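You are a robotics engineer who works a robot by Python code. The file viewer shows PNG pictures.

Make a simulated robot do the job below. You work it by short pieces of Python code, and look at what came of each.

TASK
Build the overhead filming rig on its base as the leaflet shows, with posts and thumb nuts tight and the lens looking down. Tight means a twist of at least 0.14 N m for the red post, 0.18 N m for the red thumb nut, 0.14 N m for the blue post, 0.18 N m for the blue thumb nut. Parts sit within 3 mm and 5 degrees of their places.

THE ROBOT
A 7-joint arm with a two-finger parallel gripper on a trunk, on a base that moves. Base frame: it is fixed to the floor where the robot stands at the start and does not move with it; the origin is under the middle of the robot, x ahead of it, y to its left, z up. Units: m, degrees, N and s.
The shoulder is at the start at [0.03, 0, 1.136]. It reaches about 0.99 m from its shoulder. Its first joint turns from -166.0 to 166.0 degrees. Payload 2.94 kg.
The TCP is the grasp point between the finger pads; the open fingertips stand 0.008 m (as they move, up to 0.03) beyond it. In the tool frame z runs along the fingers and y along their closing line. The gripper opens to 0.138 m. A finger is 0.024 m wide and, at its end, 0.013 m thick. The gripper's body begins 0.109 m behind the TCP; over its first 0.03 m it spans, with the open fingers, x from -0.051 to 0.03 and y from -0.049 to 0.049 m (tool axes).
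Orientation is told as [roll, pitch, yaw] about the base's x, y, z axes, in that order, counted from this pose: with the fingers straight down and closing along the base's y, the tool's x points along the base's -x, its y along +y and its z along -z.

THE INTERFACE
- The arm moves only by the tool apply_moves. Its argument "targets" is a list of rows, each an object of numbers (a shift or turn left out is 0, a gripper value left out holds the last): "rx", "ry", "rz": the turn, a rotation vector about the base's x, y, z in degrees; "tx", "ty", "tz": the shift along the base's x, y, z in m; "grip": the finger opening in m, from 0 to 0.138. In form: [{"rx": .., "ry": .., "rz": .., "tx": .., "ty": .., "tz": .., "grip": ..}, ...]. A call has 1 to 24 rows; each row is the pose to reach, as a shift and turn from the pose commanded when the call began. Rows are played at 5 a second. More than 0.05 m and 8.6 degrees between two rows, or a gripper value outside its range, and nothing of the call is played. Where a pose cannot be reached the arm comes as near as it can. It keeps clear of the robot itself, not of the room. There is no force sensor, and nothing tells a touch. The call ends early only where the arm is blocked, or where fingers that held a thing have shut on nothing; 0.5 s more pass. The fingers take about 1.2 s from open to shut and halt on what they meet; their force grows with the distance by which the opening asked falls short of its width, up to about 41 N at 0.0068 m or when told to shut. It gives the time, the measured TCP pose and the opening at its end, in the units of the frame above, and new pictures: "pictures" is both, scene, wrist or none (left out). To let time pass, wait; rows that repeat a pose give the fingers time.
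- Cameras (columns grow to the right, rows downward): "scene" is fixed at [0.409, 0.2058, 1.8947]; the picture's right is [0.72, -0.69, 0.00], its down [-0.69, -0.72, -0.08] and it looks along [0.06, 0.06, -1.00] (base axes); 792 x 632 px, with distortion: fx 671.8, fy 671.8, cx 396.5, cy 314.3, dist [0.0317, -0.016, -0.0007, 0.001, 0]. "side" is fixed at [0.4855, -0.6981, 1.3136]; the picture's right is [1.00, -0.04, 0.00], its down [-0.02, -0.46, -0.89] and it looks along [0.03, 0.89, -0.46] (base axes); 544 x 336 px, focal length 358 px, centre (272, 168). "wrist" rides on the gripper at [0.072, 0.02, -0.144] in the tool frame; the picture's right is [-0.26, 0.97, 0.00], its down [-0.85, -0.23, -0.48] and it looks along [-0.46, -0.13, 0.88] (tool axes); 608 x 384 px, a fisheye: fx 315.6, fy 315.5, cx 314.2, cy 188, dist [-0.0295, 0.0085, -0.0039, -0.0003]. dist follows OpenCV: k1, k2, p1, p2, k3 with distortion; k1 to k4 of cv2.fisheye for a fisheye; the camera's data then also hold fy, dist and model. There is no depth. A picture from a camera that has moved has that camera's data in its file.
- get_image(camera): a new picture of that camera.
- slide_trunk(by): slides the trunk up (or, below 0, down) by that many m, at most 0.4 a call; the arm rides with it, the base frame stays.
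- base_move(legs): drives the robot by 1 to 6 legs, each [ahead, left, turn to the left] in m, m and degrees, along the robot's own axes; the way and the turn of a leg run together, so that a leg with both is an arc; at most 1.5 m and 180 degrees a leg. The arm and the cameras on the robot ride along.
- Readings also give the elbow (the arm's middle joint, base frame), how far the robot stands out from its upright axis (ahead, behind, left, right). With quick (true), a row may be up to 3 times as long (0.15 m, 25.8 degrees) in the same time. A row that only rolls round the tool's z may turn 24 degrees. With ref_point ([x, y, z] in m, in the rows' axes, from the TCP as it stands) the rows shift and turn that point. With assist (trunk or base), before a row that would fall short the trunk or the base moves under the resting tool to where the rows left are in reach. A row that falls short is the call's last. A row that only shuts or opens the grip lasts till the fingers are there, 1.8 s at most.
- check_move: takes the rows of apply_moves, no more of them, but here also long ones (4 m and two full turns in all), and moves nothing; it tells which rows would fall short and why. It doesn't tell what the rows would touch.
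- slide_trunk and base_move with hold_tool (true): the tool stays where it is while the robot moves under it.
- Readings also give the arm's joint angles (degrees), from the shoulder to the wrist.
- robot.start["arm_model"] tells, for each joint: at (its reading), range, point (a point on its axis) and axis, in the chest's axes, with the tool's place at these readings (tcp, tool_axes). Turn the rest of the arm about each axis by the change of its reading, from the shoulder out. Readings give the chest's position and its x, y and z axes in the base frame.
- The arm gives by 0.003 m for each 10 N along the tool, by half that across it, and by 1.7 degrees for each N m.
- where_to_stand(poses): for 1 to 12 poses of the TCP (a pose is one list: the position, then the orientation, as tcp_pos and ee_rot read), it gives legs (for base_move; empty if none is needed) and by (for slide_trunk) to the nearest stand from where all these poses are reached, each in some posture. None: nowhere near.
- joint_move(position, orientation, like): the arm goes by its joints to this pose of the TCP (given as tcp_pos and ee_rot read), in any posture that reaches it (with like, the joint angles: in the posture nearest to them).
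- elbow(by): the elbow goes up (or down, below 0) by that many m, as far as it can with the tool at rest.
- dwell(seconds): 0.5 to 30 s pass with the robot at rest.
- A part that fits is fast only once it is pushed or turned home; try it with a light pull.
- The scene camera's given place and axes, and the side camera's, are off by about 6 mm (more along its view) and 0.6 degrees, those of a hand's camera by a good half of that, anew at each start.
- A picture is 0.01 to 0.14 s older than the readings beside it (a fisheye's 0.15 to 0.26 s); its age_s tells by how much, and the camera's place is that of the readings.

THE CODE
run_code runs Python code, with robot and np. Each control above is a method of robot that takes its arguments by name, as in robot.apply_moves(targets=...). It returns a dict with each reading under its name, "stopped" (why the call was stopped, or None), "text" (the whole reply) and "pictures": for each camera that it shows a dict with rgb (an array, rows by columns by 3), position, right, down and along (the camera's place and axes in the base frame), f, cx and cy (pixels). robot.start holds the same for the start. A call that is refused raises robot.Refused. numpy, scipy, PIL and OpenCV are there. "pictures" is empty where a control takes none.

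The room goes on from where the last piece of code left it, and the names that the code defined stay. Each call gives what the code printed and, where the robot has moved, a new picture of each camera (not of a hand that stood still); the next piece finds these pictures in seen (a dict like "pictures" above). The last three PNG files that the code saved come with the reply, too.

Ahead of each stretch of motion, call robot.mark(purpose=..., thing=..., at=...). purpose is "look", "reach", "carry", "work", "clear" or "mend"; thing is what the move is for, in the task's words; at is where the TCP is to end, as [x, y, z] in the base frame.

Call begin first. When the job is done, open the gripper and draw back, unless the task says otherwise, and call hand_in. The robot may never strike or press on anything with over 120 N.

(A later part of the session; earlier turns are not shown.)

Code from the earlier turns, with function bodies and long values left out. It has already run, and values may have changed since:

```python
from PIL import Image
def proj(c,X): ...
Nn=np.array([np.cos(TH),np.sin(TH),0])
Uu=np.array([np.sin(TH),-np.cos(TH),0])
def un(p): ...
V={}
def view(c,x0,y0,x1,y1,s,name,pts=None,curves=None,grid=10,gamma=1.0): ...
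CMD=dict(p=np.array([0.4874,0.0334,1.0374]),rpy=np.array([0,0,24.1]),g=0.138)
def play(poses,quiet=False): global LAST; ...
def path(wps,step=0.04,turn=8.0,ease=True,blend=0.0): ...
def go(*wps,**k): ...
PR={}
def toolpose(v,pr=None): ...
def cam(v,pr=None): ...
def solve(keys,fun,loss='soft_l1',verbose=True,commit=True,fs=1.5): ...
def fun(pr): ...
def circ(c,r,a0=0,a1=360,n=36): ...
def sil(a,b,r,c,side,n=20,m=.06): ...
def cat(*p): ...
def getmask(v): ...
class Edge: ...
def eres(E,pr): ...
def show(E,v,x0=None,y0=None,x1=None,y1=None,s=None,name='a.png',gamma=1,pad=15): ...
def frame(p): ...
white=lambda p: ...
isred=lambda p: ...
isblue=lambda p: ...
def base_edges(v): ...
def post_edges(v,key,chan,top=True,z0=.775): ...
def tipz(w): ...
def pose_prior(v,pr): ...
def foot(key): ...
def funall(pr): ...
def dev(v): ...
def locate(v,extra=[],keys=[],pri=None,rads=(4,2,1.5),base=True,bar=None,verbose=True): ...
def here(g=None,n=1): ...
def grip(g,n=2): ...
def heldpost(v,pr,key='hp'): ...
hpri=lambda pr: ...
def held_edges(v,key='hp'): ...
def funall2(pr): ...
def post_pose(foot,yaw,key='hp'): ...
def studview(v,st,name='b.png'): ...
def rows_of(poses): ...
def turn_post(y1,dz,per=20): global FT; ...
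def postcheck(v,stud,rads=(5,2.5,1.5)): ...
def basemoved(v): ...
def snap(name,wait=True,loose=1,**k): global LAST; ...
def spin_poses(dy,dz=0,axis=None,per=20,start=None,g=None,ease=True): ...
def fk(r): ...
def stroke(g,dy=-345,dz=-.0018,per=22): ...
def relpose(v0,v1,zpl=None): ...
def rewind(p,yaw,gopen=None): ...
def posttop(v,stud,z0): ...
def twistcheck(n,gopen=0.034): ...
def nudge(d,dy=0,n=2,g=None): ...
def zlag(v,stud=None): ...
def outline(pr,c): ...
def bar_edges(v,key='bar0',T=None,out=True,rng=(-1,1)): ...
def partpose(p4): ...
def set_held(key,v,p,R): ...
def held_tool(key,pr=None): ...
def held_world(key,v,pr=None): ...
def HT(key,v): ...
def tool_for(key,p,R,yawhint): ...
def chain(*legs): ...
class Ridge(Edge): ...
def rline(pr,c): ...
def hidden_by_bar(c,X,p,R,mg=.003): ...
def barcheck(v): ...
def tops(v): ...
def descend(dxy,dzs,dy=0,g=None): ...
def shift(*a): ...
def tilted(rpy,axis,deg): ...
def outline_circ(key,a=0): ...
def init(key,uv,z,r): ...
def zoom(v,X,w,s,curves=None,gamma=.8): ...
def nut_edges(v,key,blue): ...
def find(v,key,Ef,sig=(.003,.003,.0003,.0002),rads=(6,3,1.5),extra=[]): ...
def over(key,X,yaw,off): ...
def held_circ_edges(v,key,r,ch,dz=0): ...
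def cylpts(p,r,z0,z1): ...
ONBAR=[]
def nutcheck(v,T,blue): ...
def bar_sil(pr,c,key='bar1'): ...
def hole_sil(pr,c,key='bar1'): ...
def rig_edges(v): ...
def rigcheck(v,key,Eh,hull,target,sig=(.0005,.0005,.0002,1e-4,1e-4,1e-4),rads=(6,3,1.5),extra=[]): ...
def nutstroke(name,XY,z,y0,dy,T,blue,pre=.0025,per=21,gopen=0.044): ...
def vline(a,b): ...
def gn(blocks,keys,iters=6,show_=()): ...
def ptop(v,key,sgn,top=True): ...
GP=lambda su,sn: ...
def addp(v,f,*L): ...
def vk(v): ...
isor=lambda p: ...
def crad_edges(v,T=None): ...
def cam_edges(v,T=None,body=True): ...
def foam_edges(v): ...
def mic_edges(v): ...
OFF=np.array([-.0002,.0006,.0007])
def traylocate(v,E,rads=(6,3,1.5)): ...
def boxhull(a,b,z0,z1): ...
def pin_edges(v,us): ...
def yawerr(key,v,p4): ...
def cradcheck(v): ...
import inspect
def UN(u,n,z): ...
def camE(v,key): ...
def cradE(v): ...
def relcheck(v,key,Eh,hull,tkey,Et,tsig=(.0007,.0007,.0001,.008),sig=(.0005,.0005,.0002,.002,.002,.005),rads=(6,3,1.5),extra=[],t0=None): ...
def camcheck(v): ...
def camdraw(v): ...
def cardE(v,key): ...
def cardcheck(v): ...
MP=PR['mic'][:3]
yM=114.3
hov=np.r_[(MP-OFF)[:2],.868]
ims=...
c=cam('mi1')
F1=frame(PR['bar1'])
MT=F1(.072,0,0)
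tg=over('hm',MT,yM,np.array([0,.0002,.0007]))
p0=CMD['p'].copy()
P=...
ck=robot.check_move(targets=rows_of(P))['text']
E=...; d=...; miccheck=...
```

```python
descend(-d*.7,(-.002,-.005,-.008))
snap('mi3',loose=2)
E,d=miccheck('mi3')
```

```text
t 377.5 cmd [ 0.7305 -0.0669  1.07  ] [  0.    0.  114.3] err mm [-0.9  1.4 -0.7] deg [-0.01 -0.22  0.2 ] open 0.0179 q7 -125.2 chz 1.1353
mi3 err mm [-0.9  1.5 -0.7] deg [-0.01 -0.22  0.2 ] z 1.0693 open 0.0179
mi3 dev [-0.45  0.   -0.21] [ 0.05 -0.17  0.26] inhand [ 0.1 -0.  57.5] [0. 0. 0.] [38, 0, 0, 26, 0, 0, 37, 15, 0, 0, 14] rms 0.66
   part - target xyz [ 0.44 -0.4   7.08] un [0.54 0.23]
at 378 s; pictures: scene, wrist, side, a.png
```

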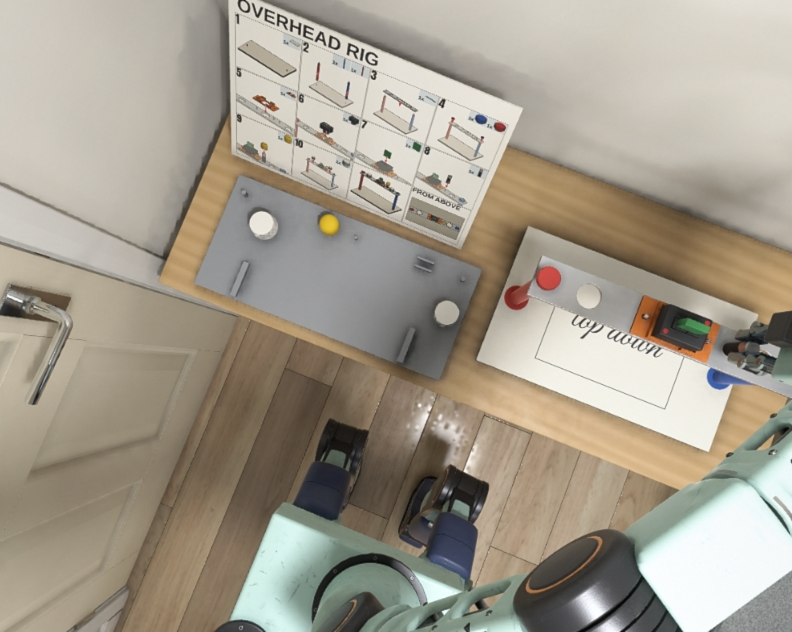

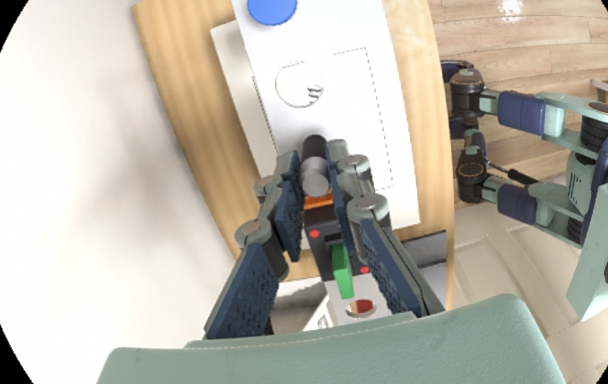

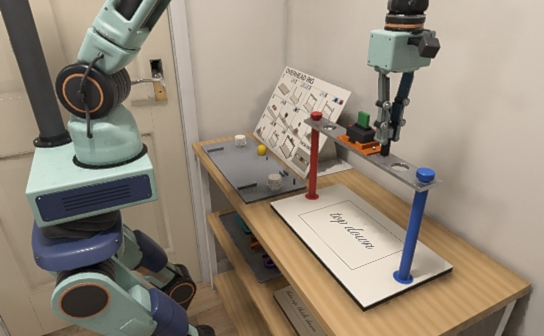

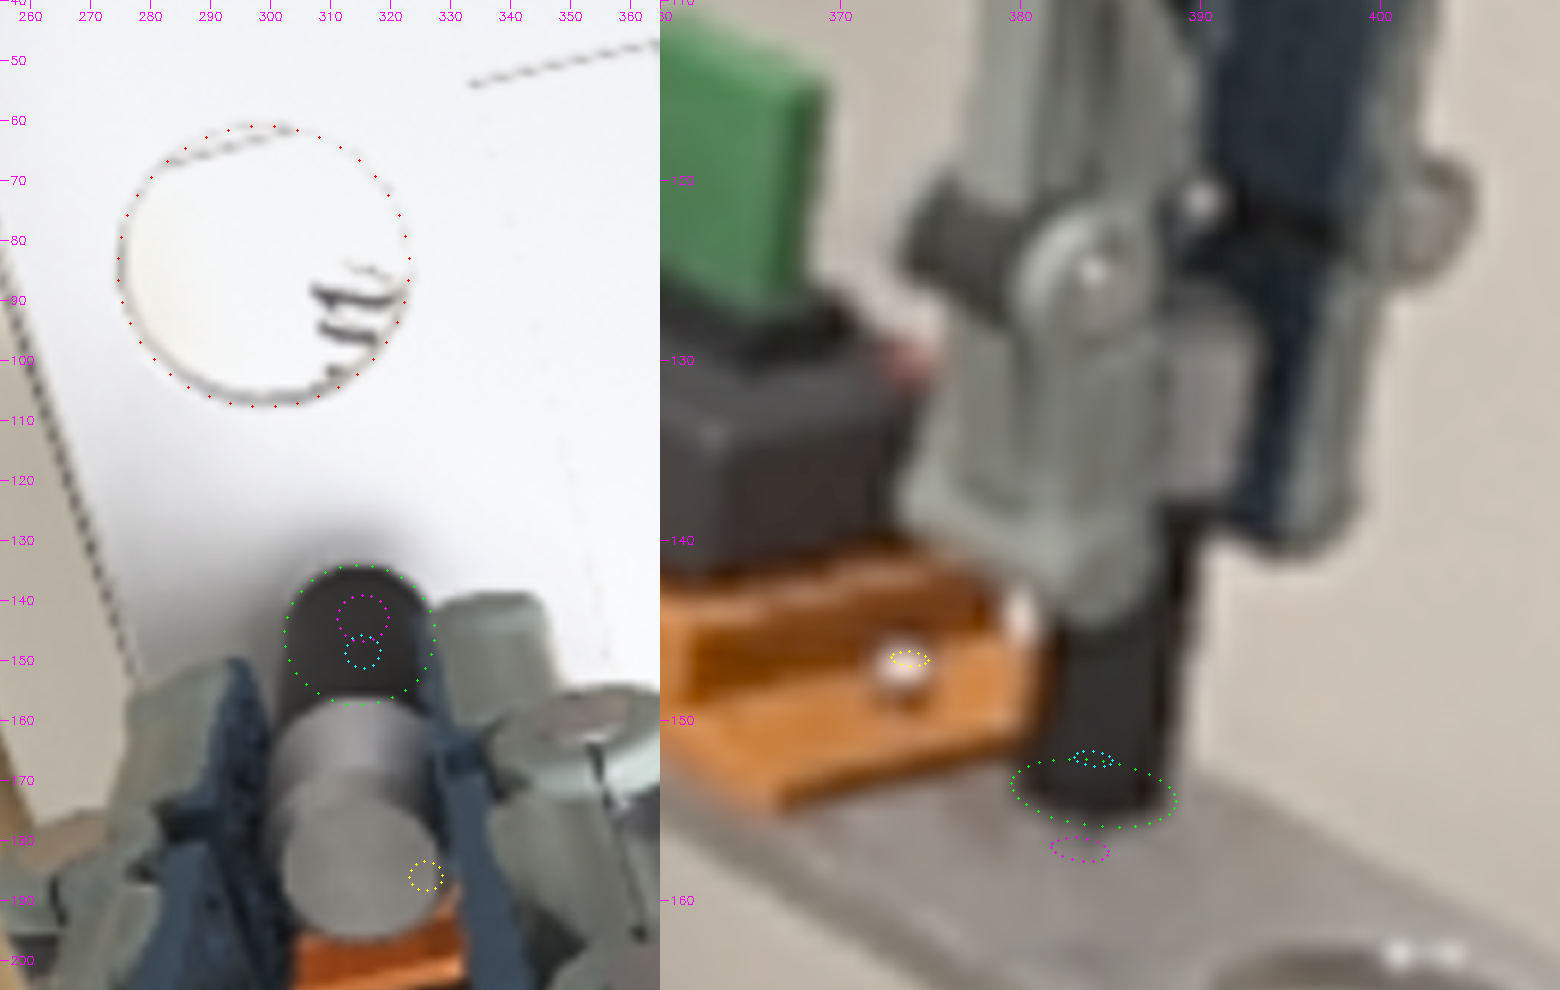

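```python
r=descend(-d*.5,(-.004,-.0075,-.0095))
print(r['tcp_pos'])
if r['tcp_pos'][2]<1.066:
    robot.mark(purpose="work",thing="microphone",at=list(tg))
    descend([0,0],(-.003,-.0055))
    snap('mi4',loose=8)
    E,d=miccheck('mi4')
    zs=toolpose('mi4')[0][2]; dz=zs+.0014-CMD['p'][2]
    if abs(d[2])<.0013:
        descend([0,0],(dz*.5,dz*.85,dz))
        snap('mi5',loose=3)
        E,d=miccheck('mi5')
        print('finger',shift(V['mi4']['D']['rgb'],V['mi5']['D']['rgb'],374,112,405,140),'mic',shift(V['mi4']['D']['rgb'],V['mi5']['D']['rgb'],377,152,391,163))
```

```text
t 378.8 cmd [ 0.7303 -0.0667  1.0605] [  0.    0.  114.3] err mm [-0.1 -0.8  2.9] deg [-0.01 -0.22  0.2 ] open 0.0179 q7 -125.2 chz 1.1355
[0.7302, -0.0675, 1.0634]
t 379.4 cmd [ 0.7303 -0.0667  1.055 ] [  0.    0.  114.3] err mm [-0.2 -0.8  8.4] deg [-0.06 -0.36  0.2 ] open 0.0179 q7 -125.1 chz 1.1363
mi4 err mm [-0.2 -0.8  8.4] deg [-0.06 -0.36  0.2 ] z 1.0634 open 0.0179
mi4 dev [-0.56  0.11  8.6 ] [-0.   -0.36  0.3 ] inhand [ 0.   0.1 57.5] [0. 0. 0.] [38, 0, 0, 26, 0, 0, 33, 16, 2, 0, 14] rms 0.72
   part - target xyz [ 0.2  -0.12  0.89] un [0.19 0.13]
t 380.6 cmd [ 0.7303 -0.0667  1.065 ] [  0.    0.  114.3] err mm [ 0.1 -0.7 -1.6] deg [-0.14 -0.17  0.  ] open 0.0179 q7 -125.0 chz 1.1352
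mi5 err mm [ 0.1 -0.7 -1.6] deg [-0.14 -0.17  0.  ] z 1.0634 open 0.0179
mi5 dev [-0.26 -0.38 -1.41] [ 0.03 -0.19  0.32] inhand [ 0.   0.1 57.5] [0. 0. 0.] [38, 0, 0, 26, 0, 0, 35, 14, 2, 0, 14] rms 0.69
   part - target xyz [ 0.32 -0.56  0.88] un [0.65 0.06]
finger (array([0.13, 0.07]), 0.992) mic (array([ 0.12, -0.  ]), 0.998)
at 381 s; pictures: scene, wrist, side, a.png
```

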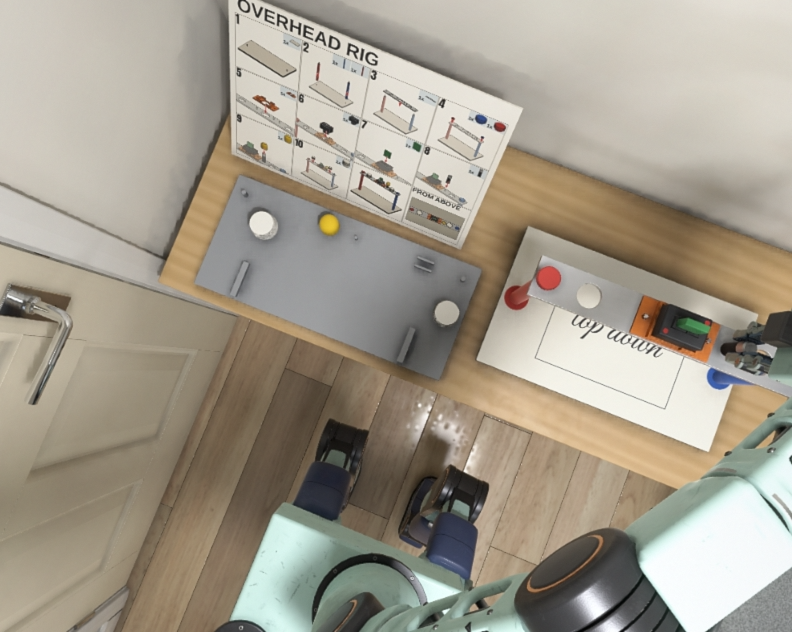

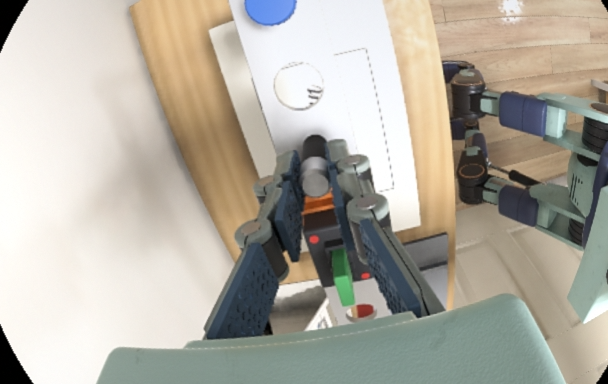

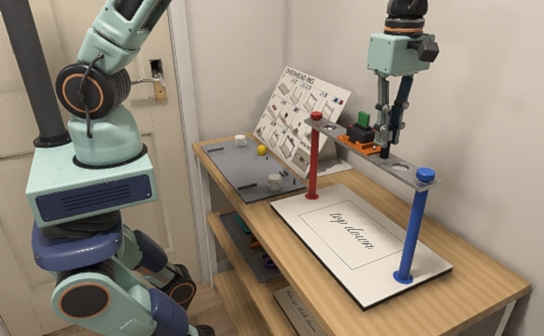

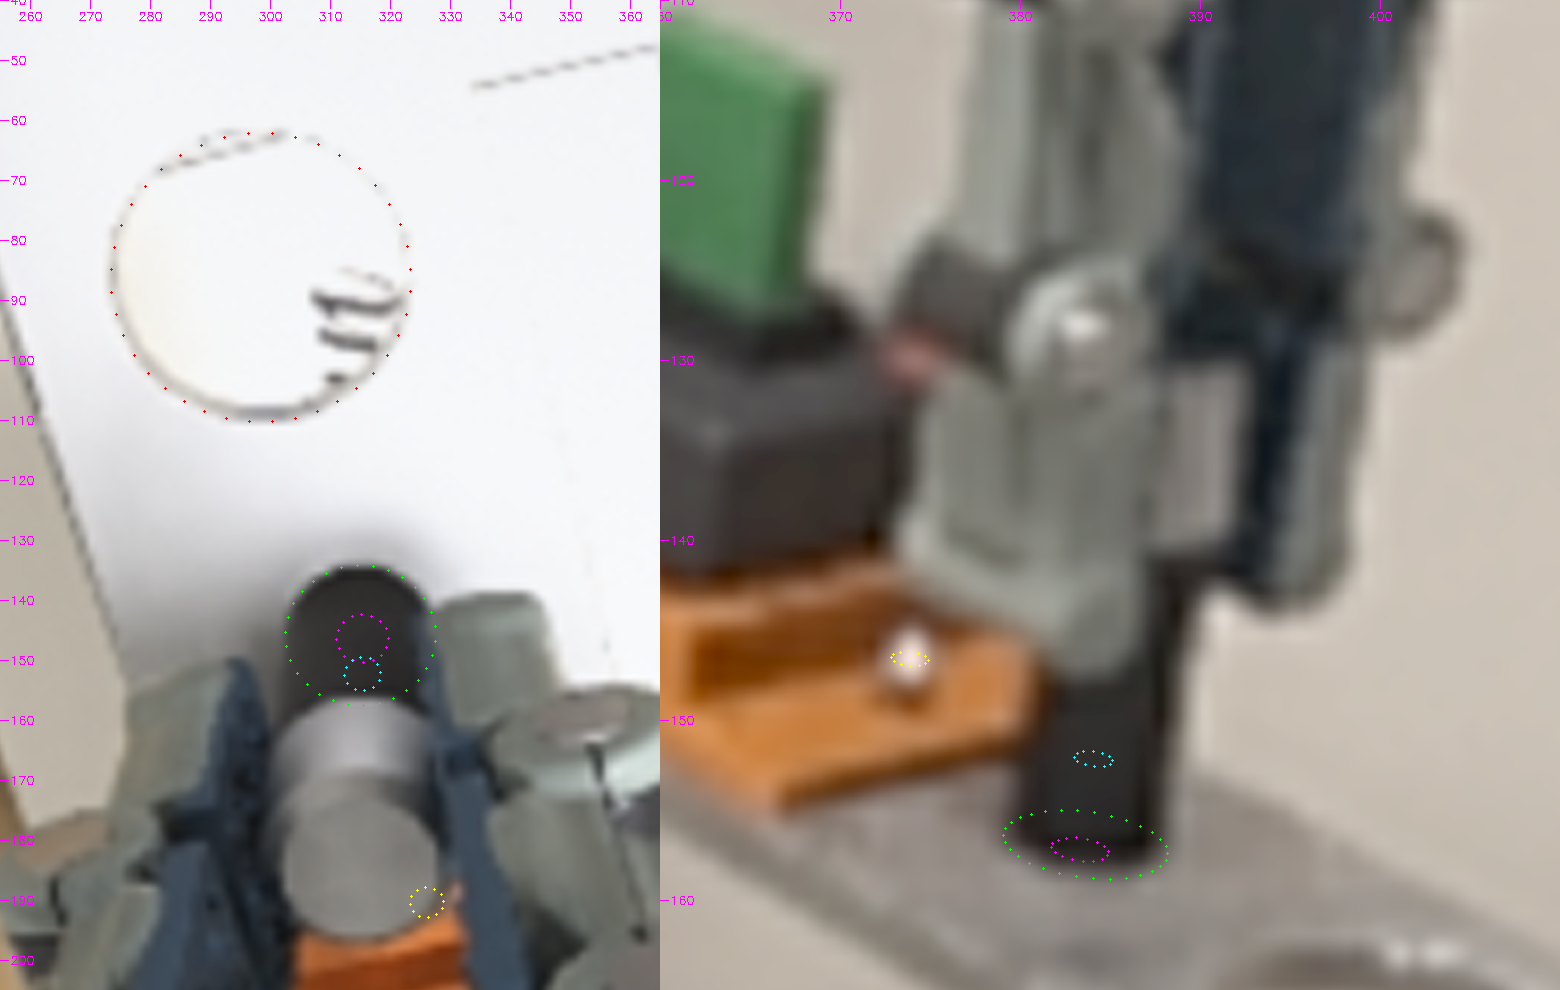

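```python
FP=PR['foam'][:3]; print(PR['foam'])
cur=[circ([*FP[:2],z],.0158,n=30)[0] for z in (.7695,.78,.792,.805)]
ims=[zoom('D:mi5',FP,14,22,cur,gamma=.8),zoom('ca1',FP,44,7,cur,gamma=.6),zoom('mi0',FP,44,7,cur,gamma=.6)]
ims2=[zoom('D:mi5',FP,14,22,gamma=.8)]
best=[]
for v in V:
    if 'W' not in V[v]: continue
    c=cam(v); q=proj(c,FP)[0]; dd=c['position']-FP; dist=np.linalg.norm(dd)
    if 40<q[0]<570 and 20<q[1]<310 and dist<.4: print(v,q.round(),round(dist,3),round(np.degrees(np.arcsin(dd[2]/dist))))
Image.fromarray(np.hstack(ims)).save('a.png')
ims=[zoom('D:mi5',FP,14,22,gamma=.8),zoom('br1',FP,44,7,gamma=.6),zoom('rn1',FP,44,7,gamma=.6)]
Image.fromarray(np.hstack(ims)).save('b.png')
view(cam('S:mi5'),230,110,300,180,14,'c.png');
```

```text
[0.4886 0.4593 0.79   0.0158]
rp1 [183.  76.] 0.371 65
br0 [491.  51.] 0.239 59
br1 [523.  58.] 0.202 53
bn0 [381. 237.] 0.258 51
bn1 [390. 269.] 0.227 45
cr0 [220. 124.] 0.222 66
cr1 [202. 150.] 0.186 61
ca0 [165. 171.] 0.29 53
ca1 [147. 191.] 0.263 49
cd0 [355. 301.] 0.321 40
mi0 [327. 190.] 0.26 61
mi1 [330. 219.] 0.224 56
at 381 s; pictures: a.png, b.png, c.png
```

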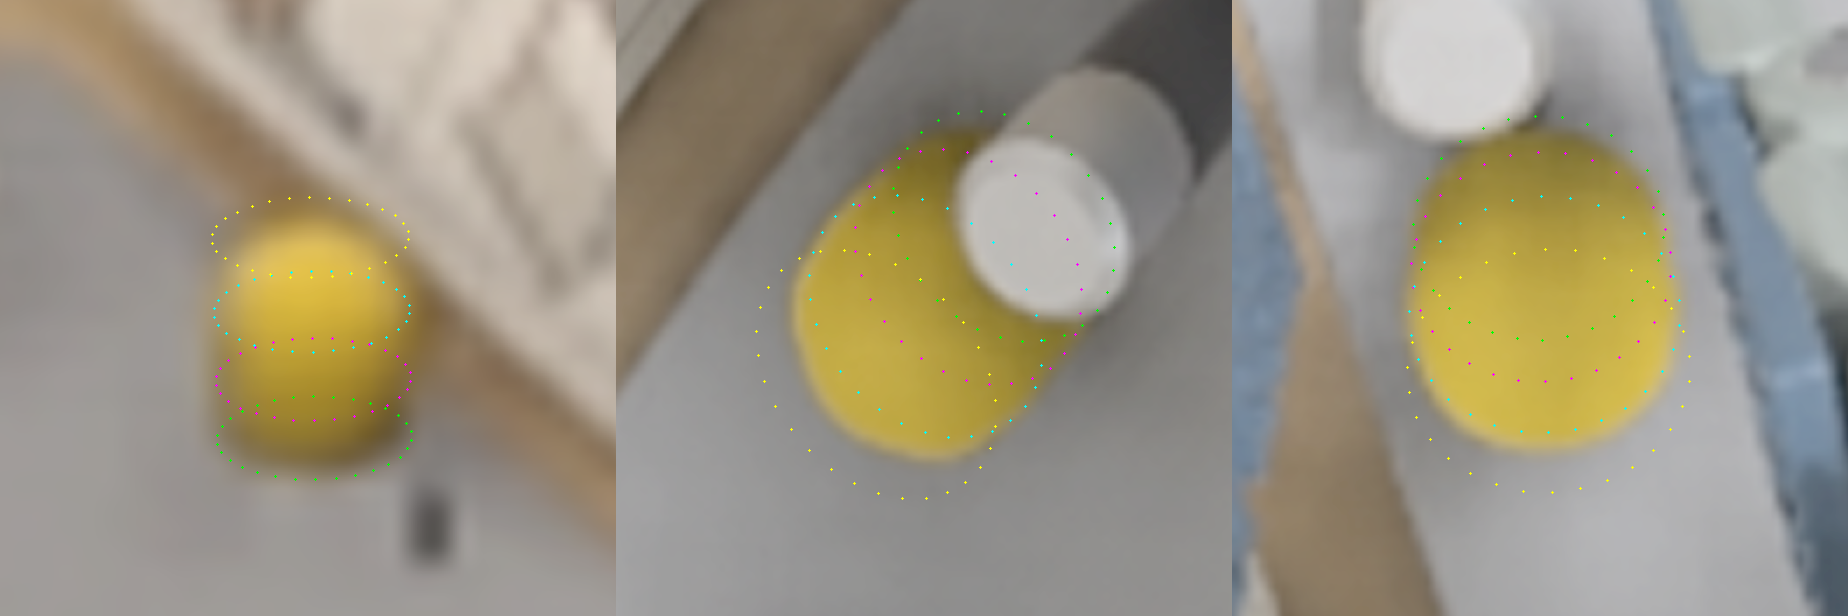

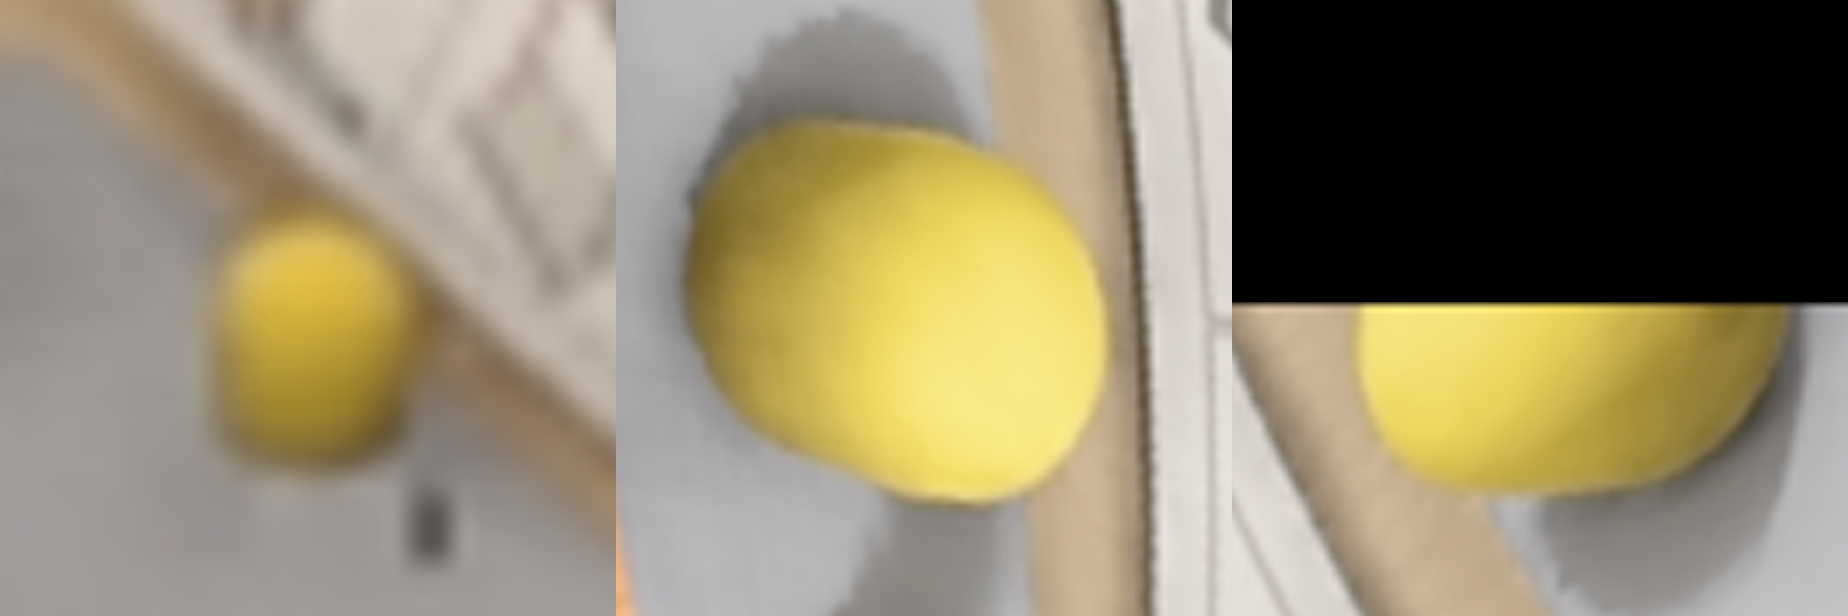

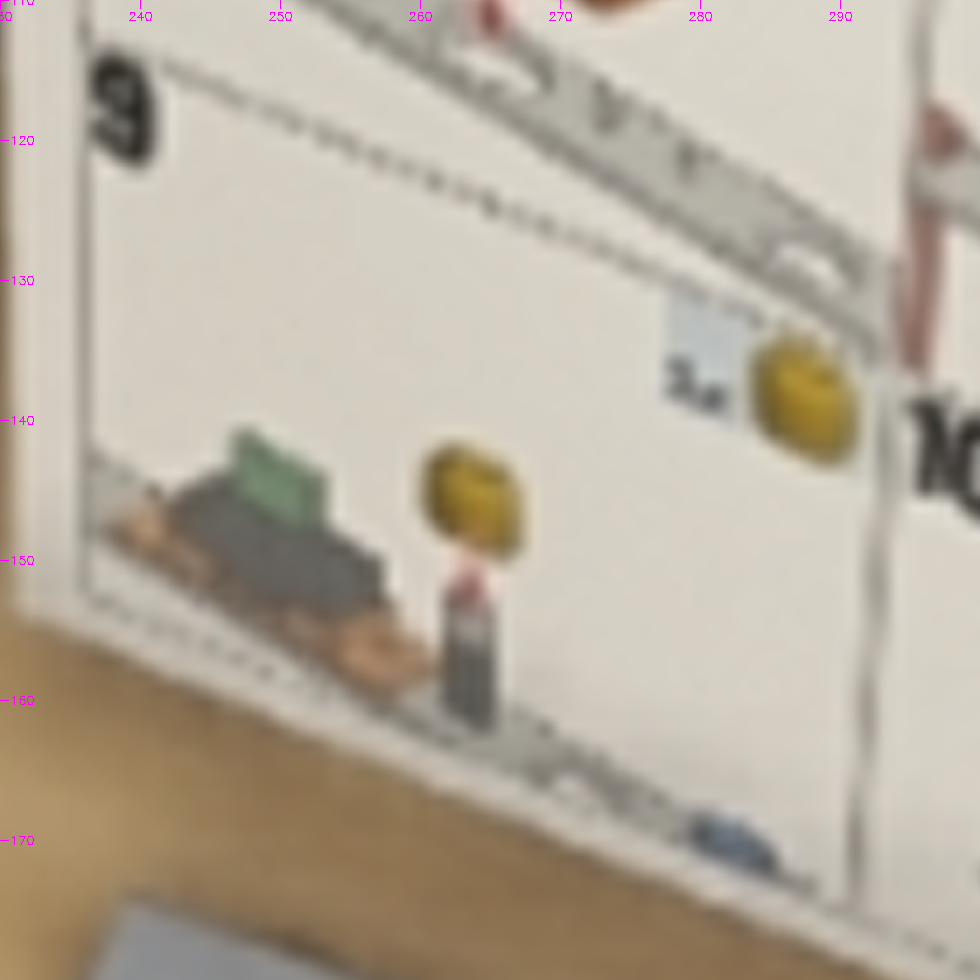

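```python
robot.mark(purpose="clear",thing="microphone",at=[CMD['p'][0],CMD['p'][1],1.10])
p0=CMD['p'].copy()
play(here(.050,1)+[(p0+[0,0,.012],CMD['rpy'],None),(p0+[0,0,.034],CMD['rpy'],None)])
snap('mi6',wait=False)
hov=np.r_[(FP-OFF)[:2],.848]
robot.mark(purpose="reach",thing="foam cover",at=[hov[0],hov[1],.804])
play(path([(np.r_[CMD['p'][:2],1.128],yM,None),(UN(.25,.632,1.125),yM,None),(UN(-.04,.618,1.075),yM,None),(np.r_[hov[:2],.93],yM,None),(hov,yM,None)],blend=.04))
snap('fo0')
E=traylocate('fo0',foam_edges('fo0'))
d=FP-toolpose('fo0')[0]; print(un(d))
cur=[circ([*FP[:2],z],.0158,n=40)[0] for z in (.7735,.7945)]
Image.fromarray(zoom('fo0',FP,55,8,cur,gamma=.7)).save('a.png')
view(cam('D:fo0'),325,100,415,175,10,'b.png',gamma=.7,curves=[proj(cam('D'),circ(MT+[0,0,z],.0087)[0]) for z in (0,.056)])
view(cam('S:fo0'),690,310,792,390,10,'c.png',gamma=.9,curves=[proj(cam('S'),circ(MT+[0,0,z],.0087)[0]) for z in (0,.056)]);
```

```text
t 382.7 cmd [ 0.7303 -0.0667  1.099 ] [  0.    0.  114.3] err mm [ 0.2  0.2 -1. ] deg [-0.14 -0.17  0.  ] open 0.0496 q7 -124.8 chz 1.1354
mi6 err mm [ 0.2  0.2 -1. ] deg [-0.14 -0.17  0.  ] z 1.098 open 0.0496
t 387.2 cmd [0.4888 0.4587 0.848 ] [  0.    0.  114.3] err mm [ 0.9 -0.3 -0.5] deg [-0.18 -0.08  0.  ] open 0.0496 q7 -55.9 chz 1.1362
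fo0 err mm [ 0.6 -0.4 -0.3] deg [-0.14 -0.17  0.  ] z 0.8477 open 0.0496
v_fo0 [-0.5  0.3  0.4  2.   0.8  1. ] +- [0.2 0.4 0.5 1.9 1.6 1.7]
rms 0.5522302926939229
dev [ 0.14 -0.11  0.14] [-0.03 -0.13  0.06] n [10]
[-0.0008 -0.     -0.0581]
at 388 s; pictures: scene, wrist, side, a.png, b.png, c.png
```

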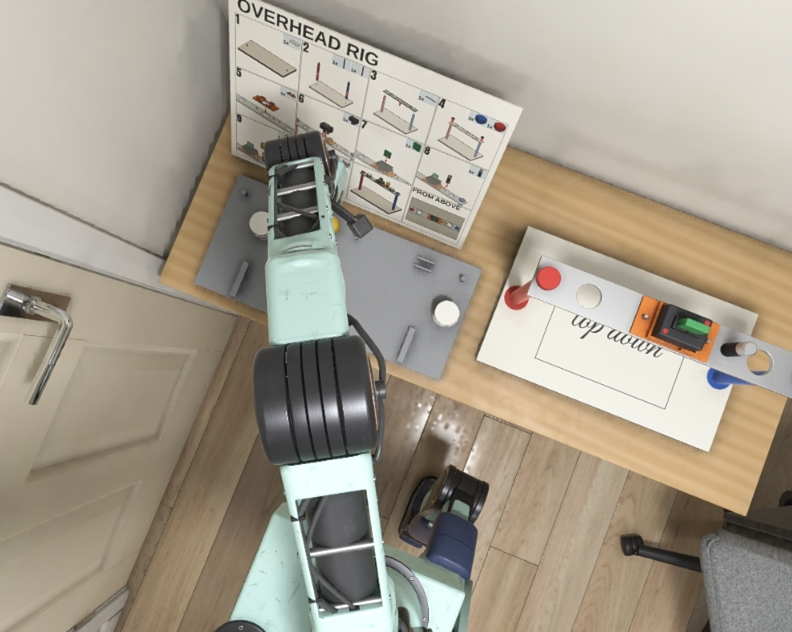

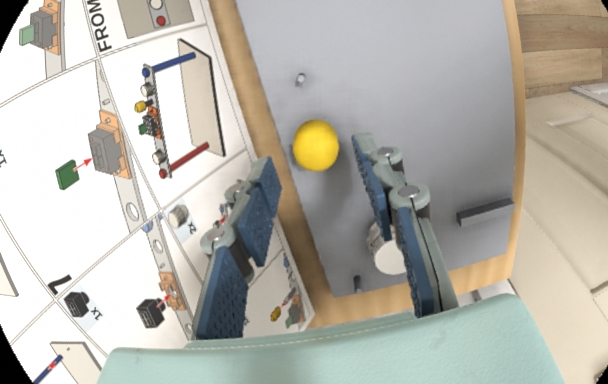

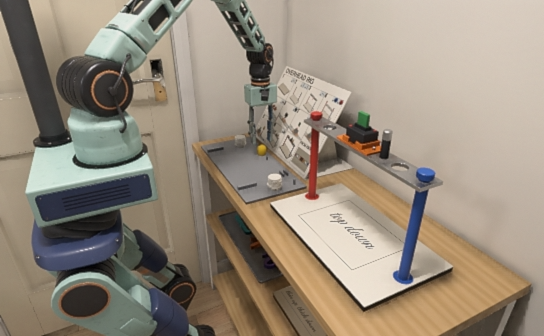

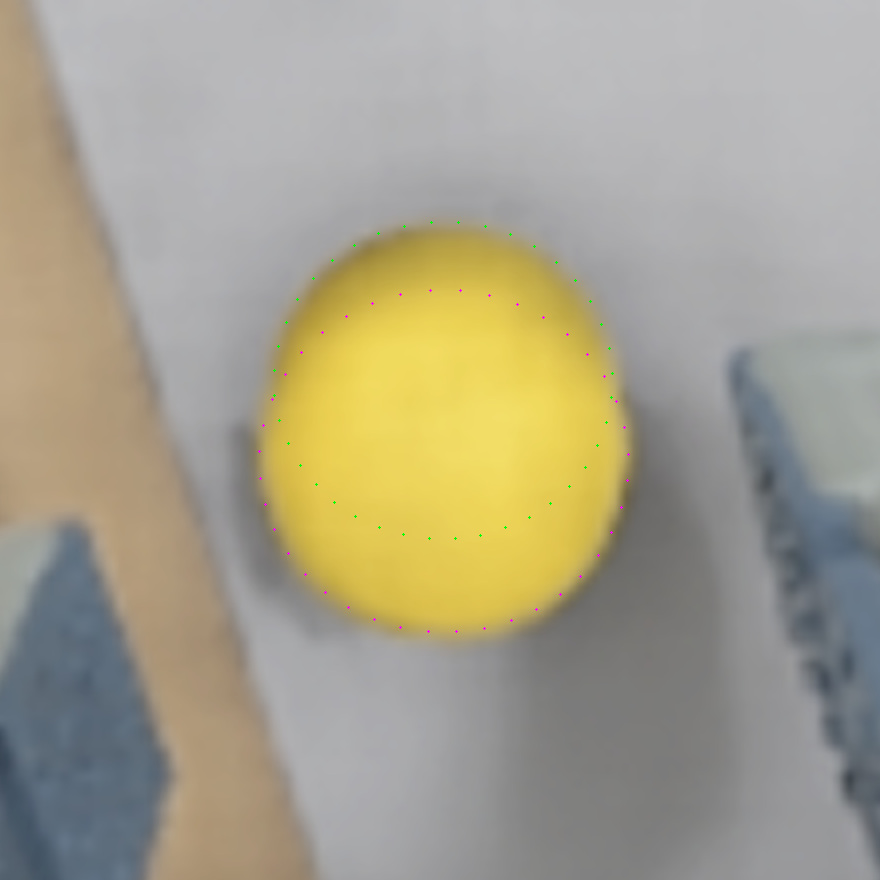

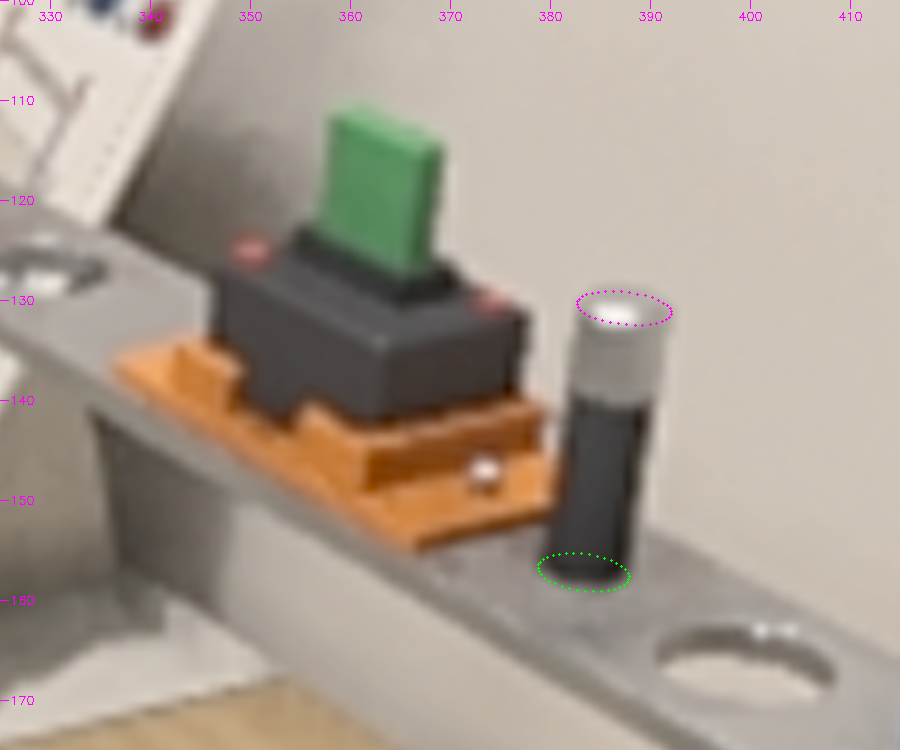

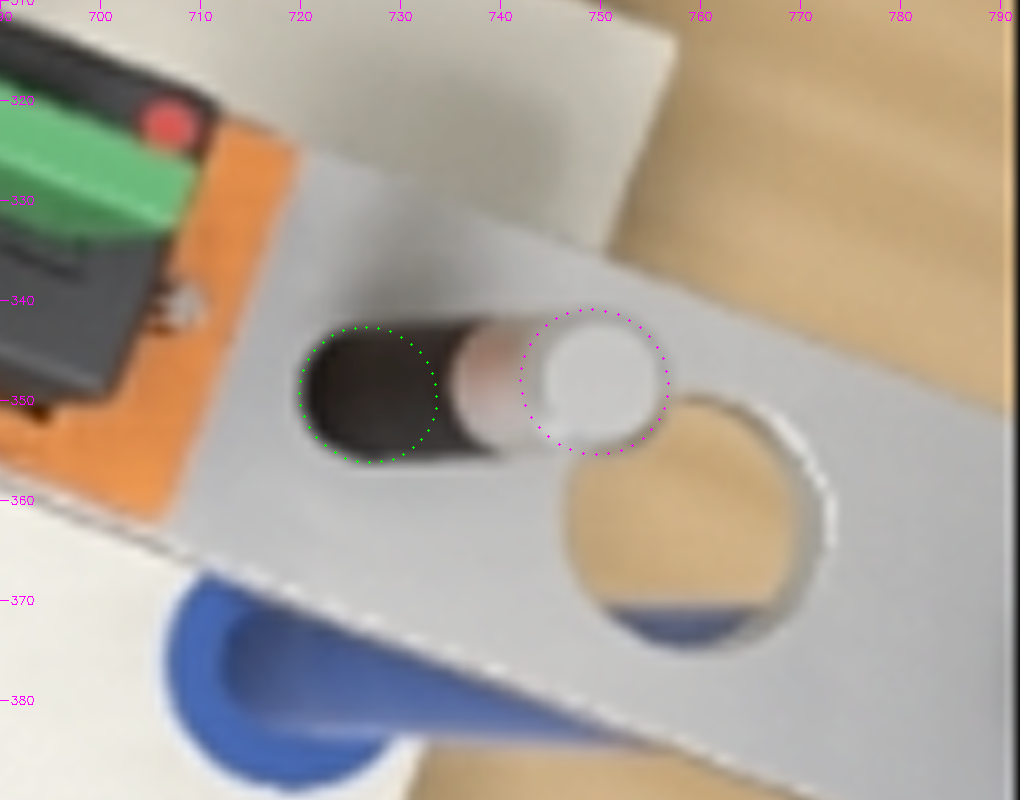

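```python
PR['fod']=np.array([.0158,.005,.006,.003,.012,.037])  # R, bottom a (r), bottom a (z), top flat r, top b, height
PR['fop']=np.r_[FP[:2],.7695,0]
def foam_sil(p,k,c,phis):
    R,ar,az,rc,b,h=k
    d=c['position']-p; a0=np.arctan2(d[1],d[0])
    def pt(ph):
        e=np.c_[np.cos(ph+a0),np.sin(ph+a0),0*ph]; X=p+R*e+[0,0,h/2]
        for it in range(3):
            w=c['position']-X; th=np.arctan2(-(w*e).sum(1),w[:,2]); ct,st=np.cos(th),np.sin(th)
            A=np.where(th<0,ar,R-rc); B=np.where(th<0,az,b); s=np.sqrt((A*ct)**2+(B*st)**2)
            r=R-A+A*A*ct/s; z=np.where(th<0,az,h-b)+B*B*st/s
            X=p+r[:,None]*e+np.c_[0*z,0*z,z]
        return X
    ph=np.radians(phis); return pt(ph),pt(ph+.01)
PH=np.r_[np.linspace(-70,70,15),np.linspace(100,260,17)]
def foamE(v,key='fop'): return [Edge(v,lambda pr,c:foam_sil(pr[key][:3],pr['fod'],c,PH),chan=[.5,.5,-1],thr=10,pol=-1)]+[Edge(v,lambda pr,c:cat(*[sil(pr[key][:3]+[0,0,.009],pr[key][:3]+[0,0,.023],pr['fod'][0],c,s,n=4) for s in (-1,1)]),chan=[.5,.5,-1],thr=10)]
vs=['br0','br1','cr0','cr1','ca0','ca1','mi0','fo0','rn0','rn1']
E=sum([foamE(v) for v in vs],[])+foamE('S:mi5')
k0=PR['fod'].copy(); f0=PR['fop'].copy(); v0={v:PR['v_'+v].copy() for v in vs}
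for rad in (3,2,1.5):
    for e in E: e.meas(rad)
    solve(['fod','fop']+['v_'+v for v in vs],lambda pr:np.r_[eres(E,pr),(pr['fod']-k0)/.003,(pr['fop']-f0)/[.001,.001,1e-5,1e-5],np.concatenate([(pr['v_'+v]-v0[v])/[.0004,.0004,.0002,1e-4,1e-4,1e-4] for v in vs])],verbose=['fod','fop','v_fo0'] if rad==1.5 else False)
print([int(e.ok.sum()) for e in E])
d=PR['fop'][:3]-toolpose('fo0')[0]; print(un(d))
ims=[zoom(v,FP,44,7,[foam_sil(PR['fop'][:3],PR['fod'],cam(v),PH)[0]],gamma=.7) for v in ('br1','cr1','fo0')]
Image.fromarray(np.hstack(ims)).save('a.png')
```

```text
fod [15.7  4.6  5.7  4.9 13.5 35.1] +- [0.  1.2 0.7 2.7 1.2 1.3]
fop [488.6 459.5 769.5  -0. ] +- [0.1 0.1 0.  0. ]
v_fo0 [-0.4  0.2  0.4  2.   0.8  1. ] +- [0.1 0.2 0.2 0.1 0.1 0.1]
rms 0.35491500635289275
[32, 8, 32, 8, 32, 8, 32, 8, 22, 8, 19, 8, 32, 8, 32, 8, 18, 4, 15, 4, 32, 8]
[-0.0011  0.0001 -0.0786]
at 388 s; pictures: a.png
```

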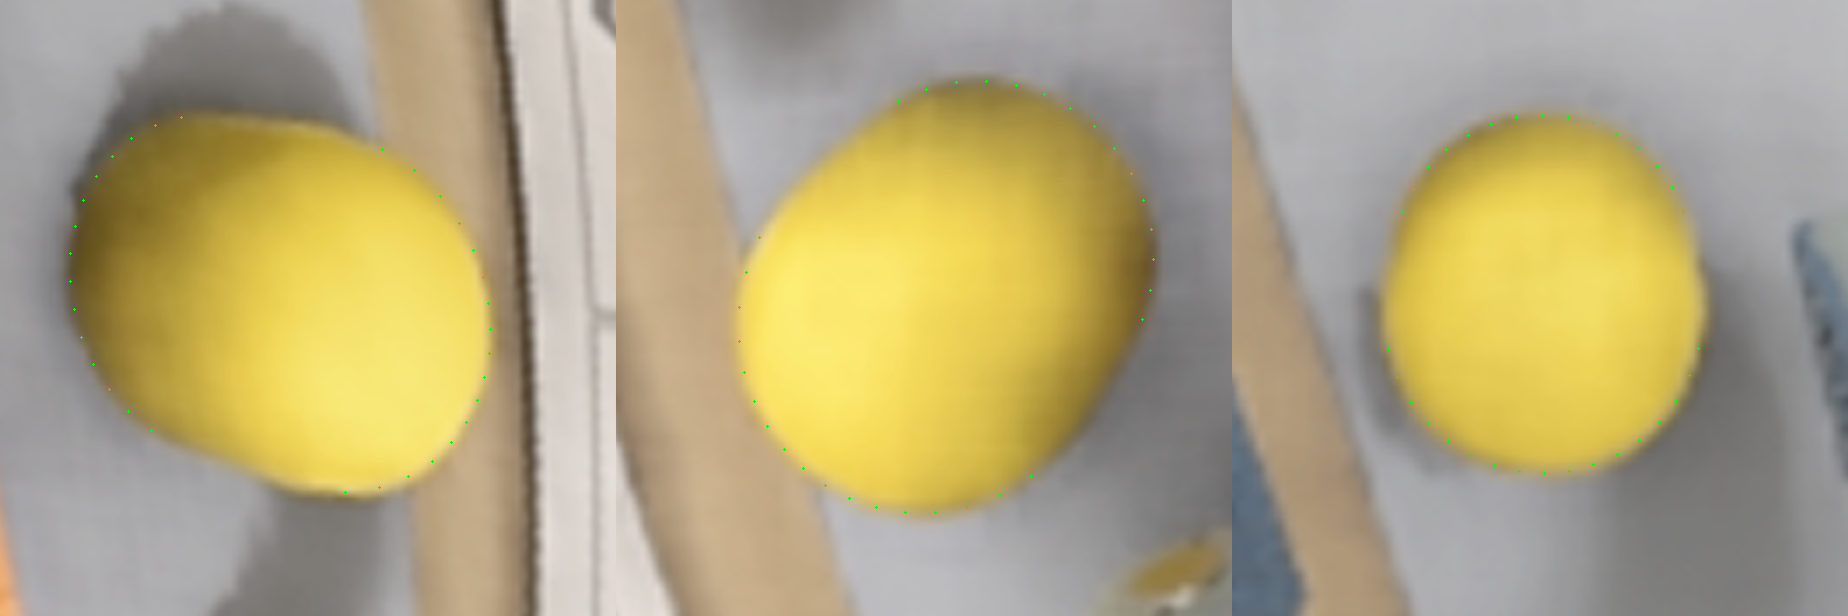

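```python
ONBAR.append(cylpts(MT,.0095,0,.058))
go((np.r_[(CMD['p']+d*.6)[:2],.8035],yM,None),step=.018)
grip(0.0,3)
snap('fo1',loose=2)
PH2=np.r_[np.linspace(-55,45,14),np.linspace(125,225,14)]
def foamE2(v,key): return [Edge(v,lambda pr,c:foam_sil(pr[key][:3],pr['fod'],c,PH2),chan=[.5,.5,-1],thr=10,pol=-1,nomask=True)]
E,d=find('fo1','fop',foamE2,sig=(.002,.002,1e-5,1e-5),rads=(4,2,1.5))
set_held('hf','fo1',PR['tmp'][:3],partpose([0,0,0,np.radians(yM-90)])[1])
show(E,'fo1',265,110,370,215,9,gamma=.7);
```

```text
t 388.8 cmd [0.4886 0.4593 0.8035] [  0.    0.  114.3] err mm [ 1.3 -0.9 -0.1] deg [-0.14 -0.17  0.  ] open 0.0496 q7 -55.5 chz 1.1362
t 389.9 cmd [0.4886 0.4593 0.8035] [  0.    0.  114.3] err mm [ 1.3 -0.9  0. ] deg [-0.14 -0.17  0.  ] open 0.0312 q7 -55.5 chz 1.1362
fo1 err mm [ 1.3 -0.9  0.1] deg [-0.14 -0.17  0.  ] z 0.8036 open 0.0312
v_fo1 [-0.5  0.2 -0.2  1.4  0.5  0.3] +- [0.6 0.5 0.4 2.4 2.3 2.3]
tmp [489.  459.6 769.5  -0. ] +- [0.6 0.6 0.  0. ]
rms 0.4515795172009295
dev [ 0.86 -0.74 -0.07] [-0.06 -0.14  0.02] n [28]
rel tool [ -0.5   1.  -33.9]
held hf [-1.2  0.1 33.9]
at 390 s; pictures: scene, wrist, side, a.png
```

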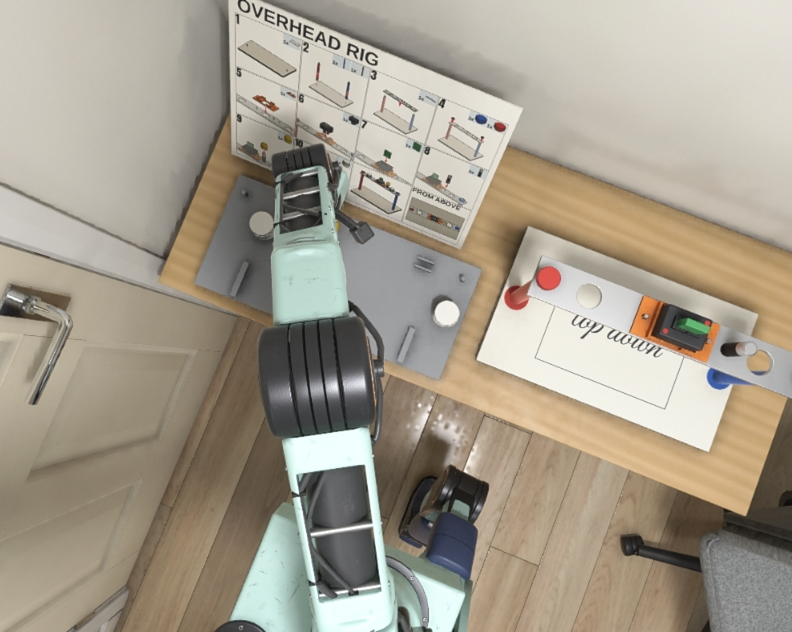

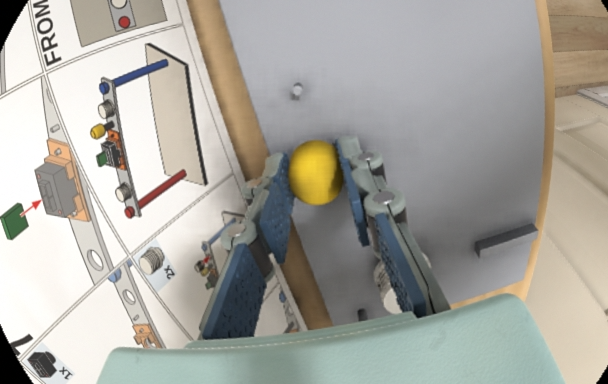

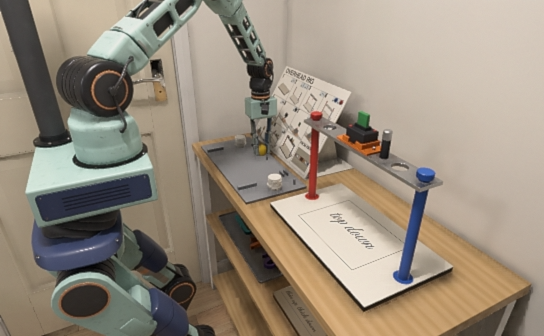

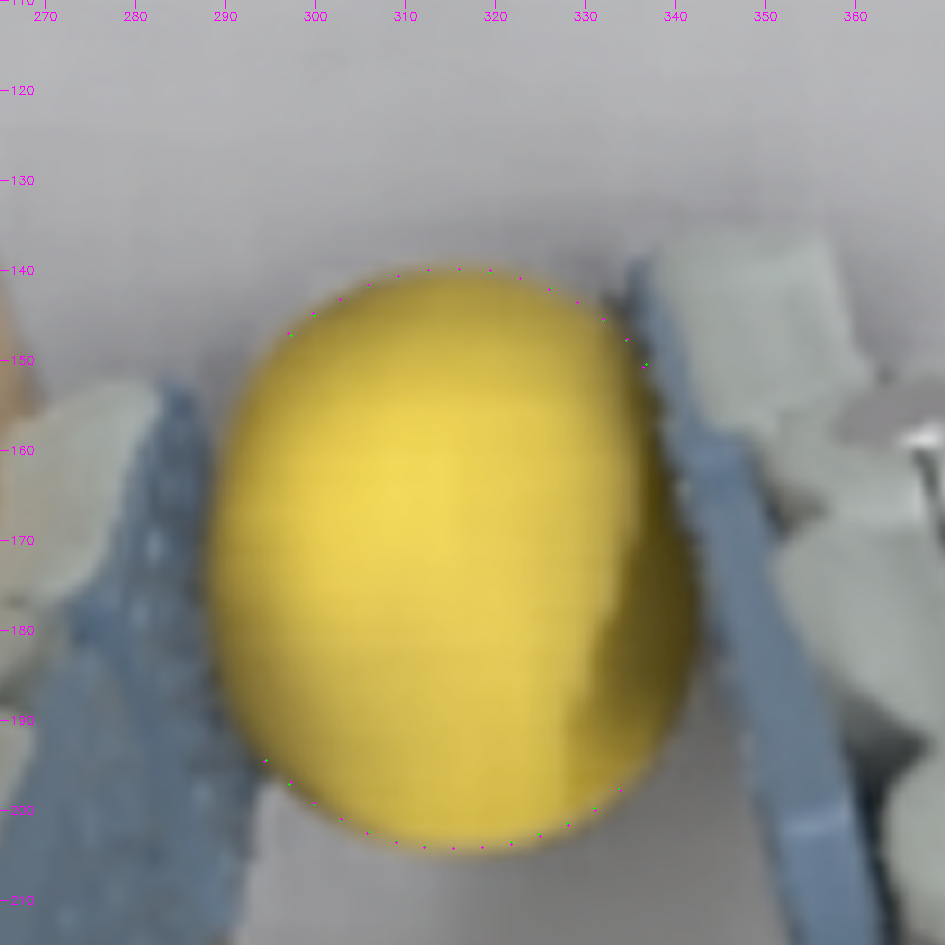

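```python
PR['mic1']=np.r_[MT+Uu*.0004,np.radians(yM-90)]; PR['mic2']=PR['mic1'].copy()
def micT(v,top=False):
    def f(pr,c):
        p=pr['mic2'][:3]; d=p-c['position']; an=np.degrees(np.arctan2(d[1],d[0])); return cat(circ(p,.0087,an+105,an+255,16),*[sil(p+[0,0,.002],p+[0,0,.016],.0087,c,s,n=4) for s in (-1,1)])
    return [Edge(v,f,nomask=True,thr=10)]
E,d,w=relcheck('mi6','hf',[],None,'mic2',micT('mi6'),tsig=(.0007,.0007,1e-5,1e-5))
PR['mic1']=PR['mic2'].copy()
tg=over('hf',PR['mic1'][:3]+[0,0,.0575],yM,np.array([-.0004,.0001,.0002])); print(tg)
robot.mark(purpose="carry",thing="foam cover",at=list(tg-[0,0,.02]))
p0=CMD['p'].copy()
P=chain(([(p0+[0,0,.02],CMD['rpy'],None)],dict(step=.013,ease=False)),
        ([(np.r_[p0[:2],.88],yM,None),(UN(-.03,.62,1.09),yM,None),(UN(.22,.63,1.132),yM,None),(np.r_[tg[:2],1.132],yM,None),(np.r_[tg[:2],tg[2]+.013],yM,None)],dict(blend=.035)),
        ([(np.r_[tg[:2],tg[2]+.005],yM,None)],dict(step=.009,ease=False)))
for p in P[8:]: print(un(p[0]).round(3))
print(len(P))
play(P)
snap('fo2')
def foamcheck(v):
    Eh=[Edge(v,lambda pr,c:foam_sil(held_world('hf',v,pr)[0],pr['fod'],c,PH2),sig=1,chan=[.5,.5,-1],thr=10,pol=-1,nomask=True)]
    E,d,w=relcheck(v,'hf',Eh,lambda p,R:cylpts(p,.016,0,.035),'mic2',micT(v),tsig=(.0004,.0004,1e-5,1e-5),sig=(.0002,.0002,.0001,1e-4,1e-4,1e-4),t0=PR['mic1'])
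    c=cam(v); p=held_world('hf',v)[0]; m=PR['mic2'][:3]
    cur=lambda c:[foam_sil(p,PR['fod'],c,PH)[0],np.r_[circ(m,.0087,n=30)[0],circ(m+[0,0,.057],.0087,n=30)[0]],circ(p,.0095,n=30)[0],circ(F1(.116,0,0),.0164,n=40)[0]]
    a=view(c,255,50,365,215,6,None,gamma=1,curves=[proj(c,q) for q in cur(c)])
    c=cam('D:'+v); b=view(c,355,99,421,165,15,None,gamma=.7,curves=[proj(c,q) for q in cur(c)[:3]])
    Image.fromarray(np.hstack([a,b])).save('a.png'); return E,d
E,d=foamcheck('fo2')
```

```text
mi6 dev [-0.32 -0.07 -0.17] [-0.01 -0.12  0.23] inhand [-1.2  0.1 33.9] [-0. -0. -0.] [35, 0, 0, 45, 0, 0, 53, 21, 24] rms 0.53
   target rel bar un [72.41  0.04  0.  ] -0.03
   part - target xyz [-0.76  1.07 59.68] un [-1.29 -0.25]
   rot err [0.05 0.03 0.22]
[ 0.7312 -0.0679  1.0965]
[-0.081  0.624  1.032]
[-0.055  0.622  1.062]
[-0.025  0.621  1.086]
[0.013 0.622 1.097]
[0.051 0.623 1.104]
[0.09  0.625 1.11 ]
[0.129 0.626 1.117]
[0.168 0.628 1.123]
[0.206 0.629 1.129]
[0.245 0.631 1.132]
[0.285 0.633 1.132]
[0.324 0.635 1.132]
[0.362 0.637 1.126]
[0.365 0.637 1.109]
[0.365 0.637 1.101]
23
t 395.6 cmd [ 0.7312 -0.0679  1.1015] [  0.    0.  114.3] err mm [-1.1  0.5  0.6] deg [-0.14 -0.17  0.1 ] open 0.0312 q7 -124.9 chz 1.1375
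fo2 err mm [-1.1  0.4  0.6] deg [-0.14 -0.17  0.  ] z 1.1021 open 0.0312
fo2 dev [ 0.15 -0.78  0.69] [-0.02 -0.14  0.25] inhand [-1.1 -0.  33.9] [-0. -0.  0.] [35, 0, 0, 36, 0, 0, 51, 20, 24, 26] rms 0.66
   target rel bar un [72.21 -0.05  0.  ] -0.03
   part - target xyz [ 0.87 -1.02 63.  ] un [1.29 0.37]
   rot err [0.04 0.01 0.23]
at 396 s; pictures: scene, wrist, side, a.png
```

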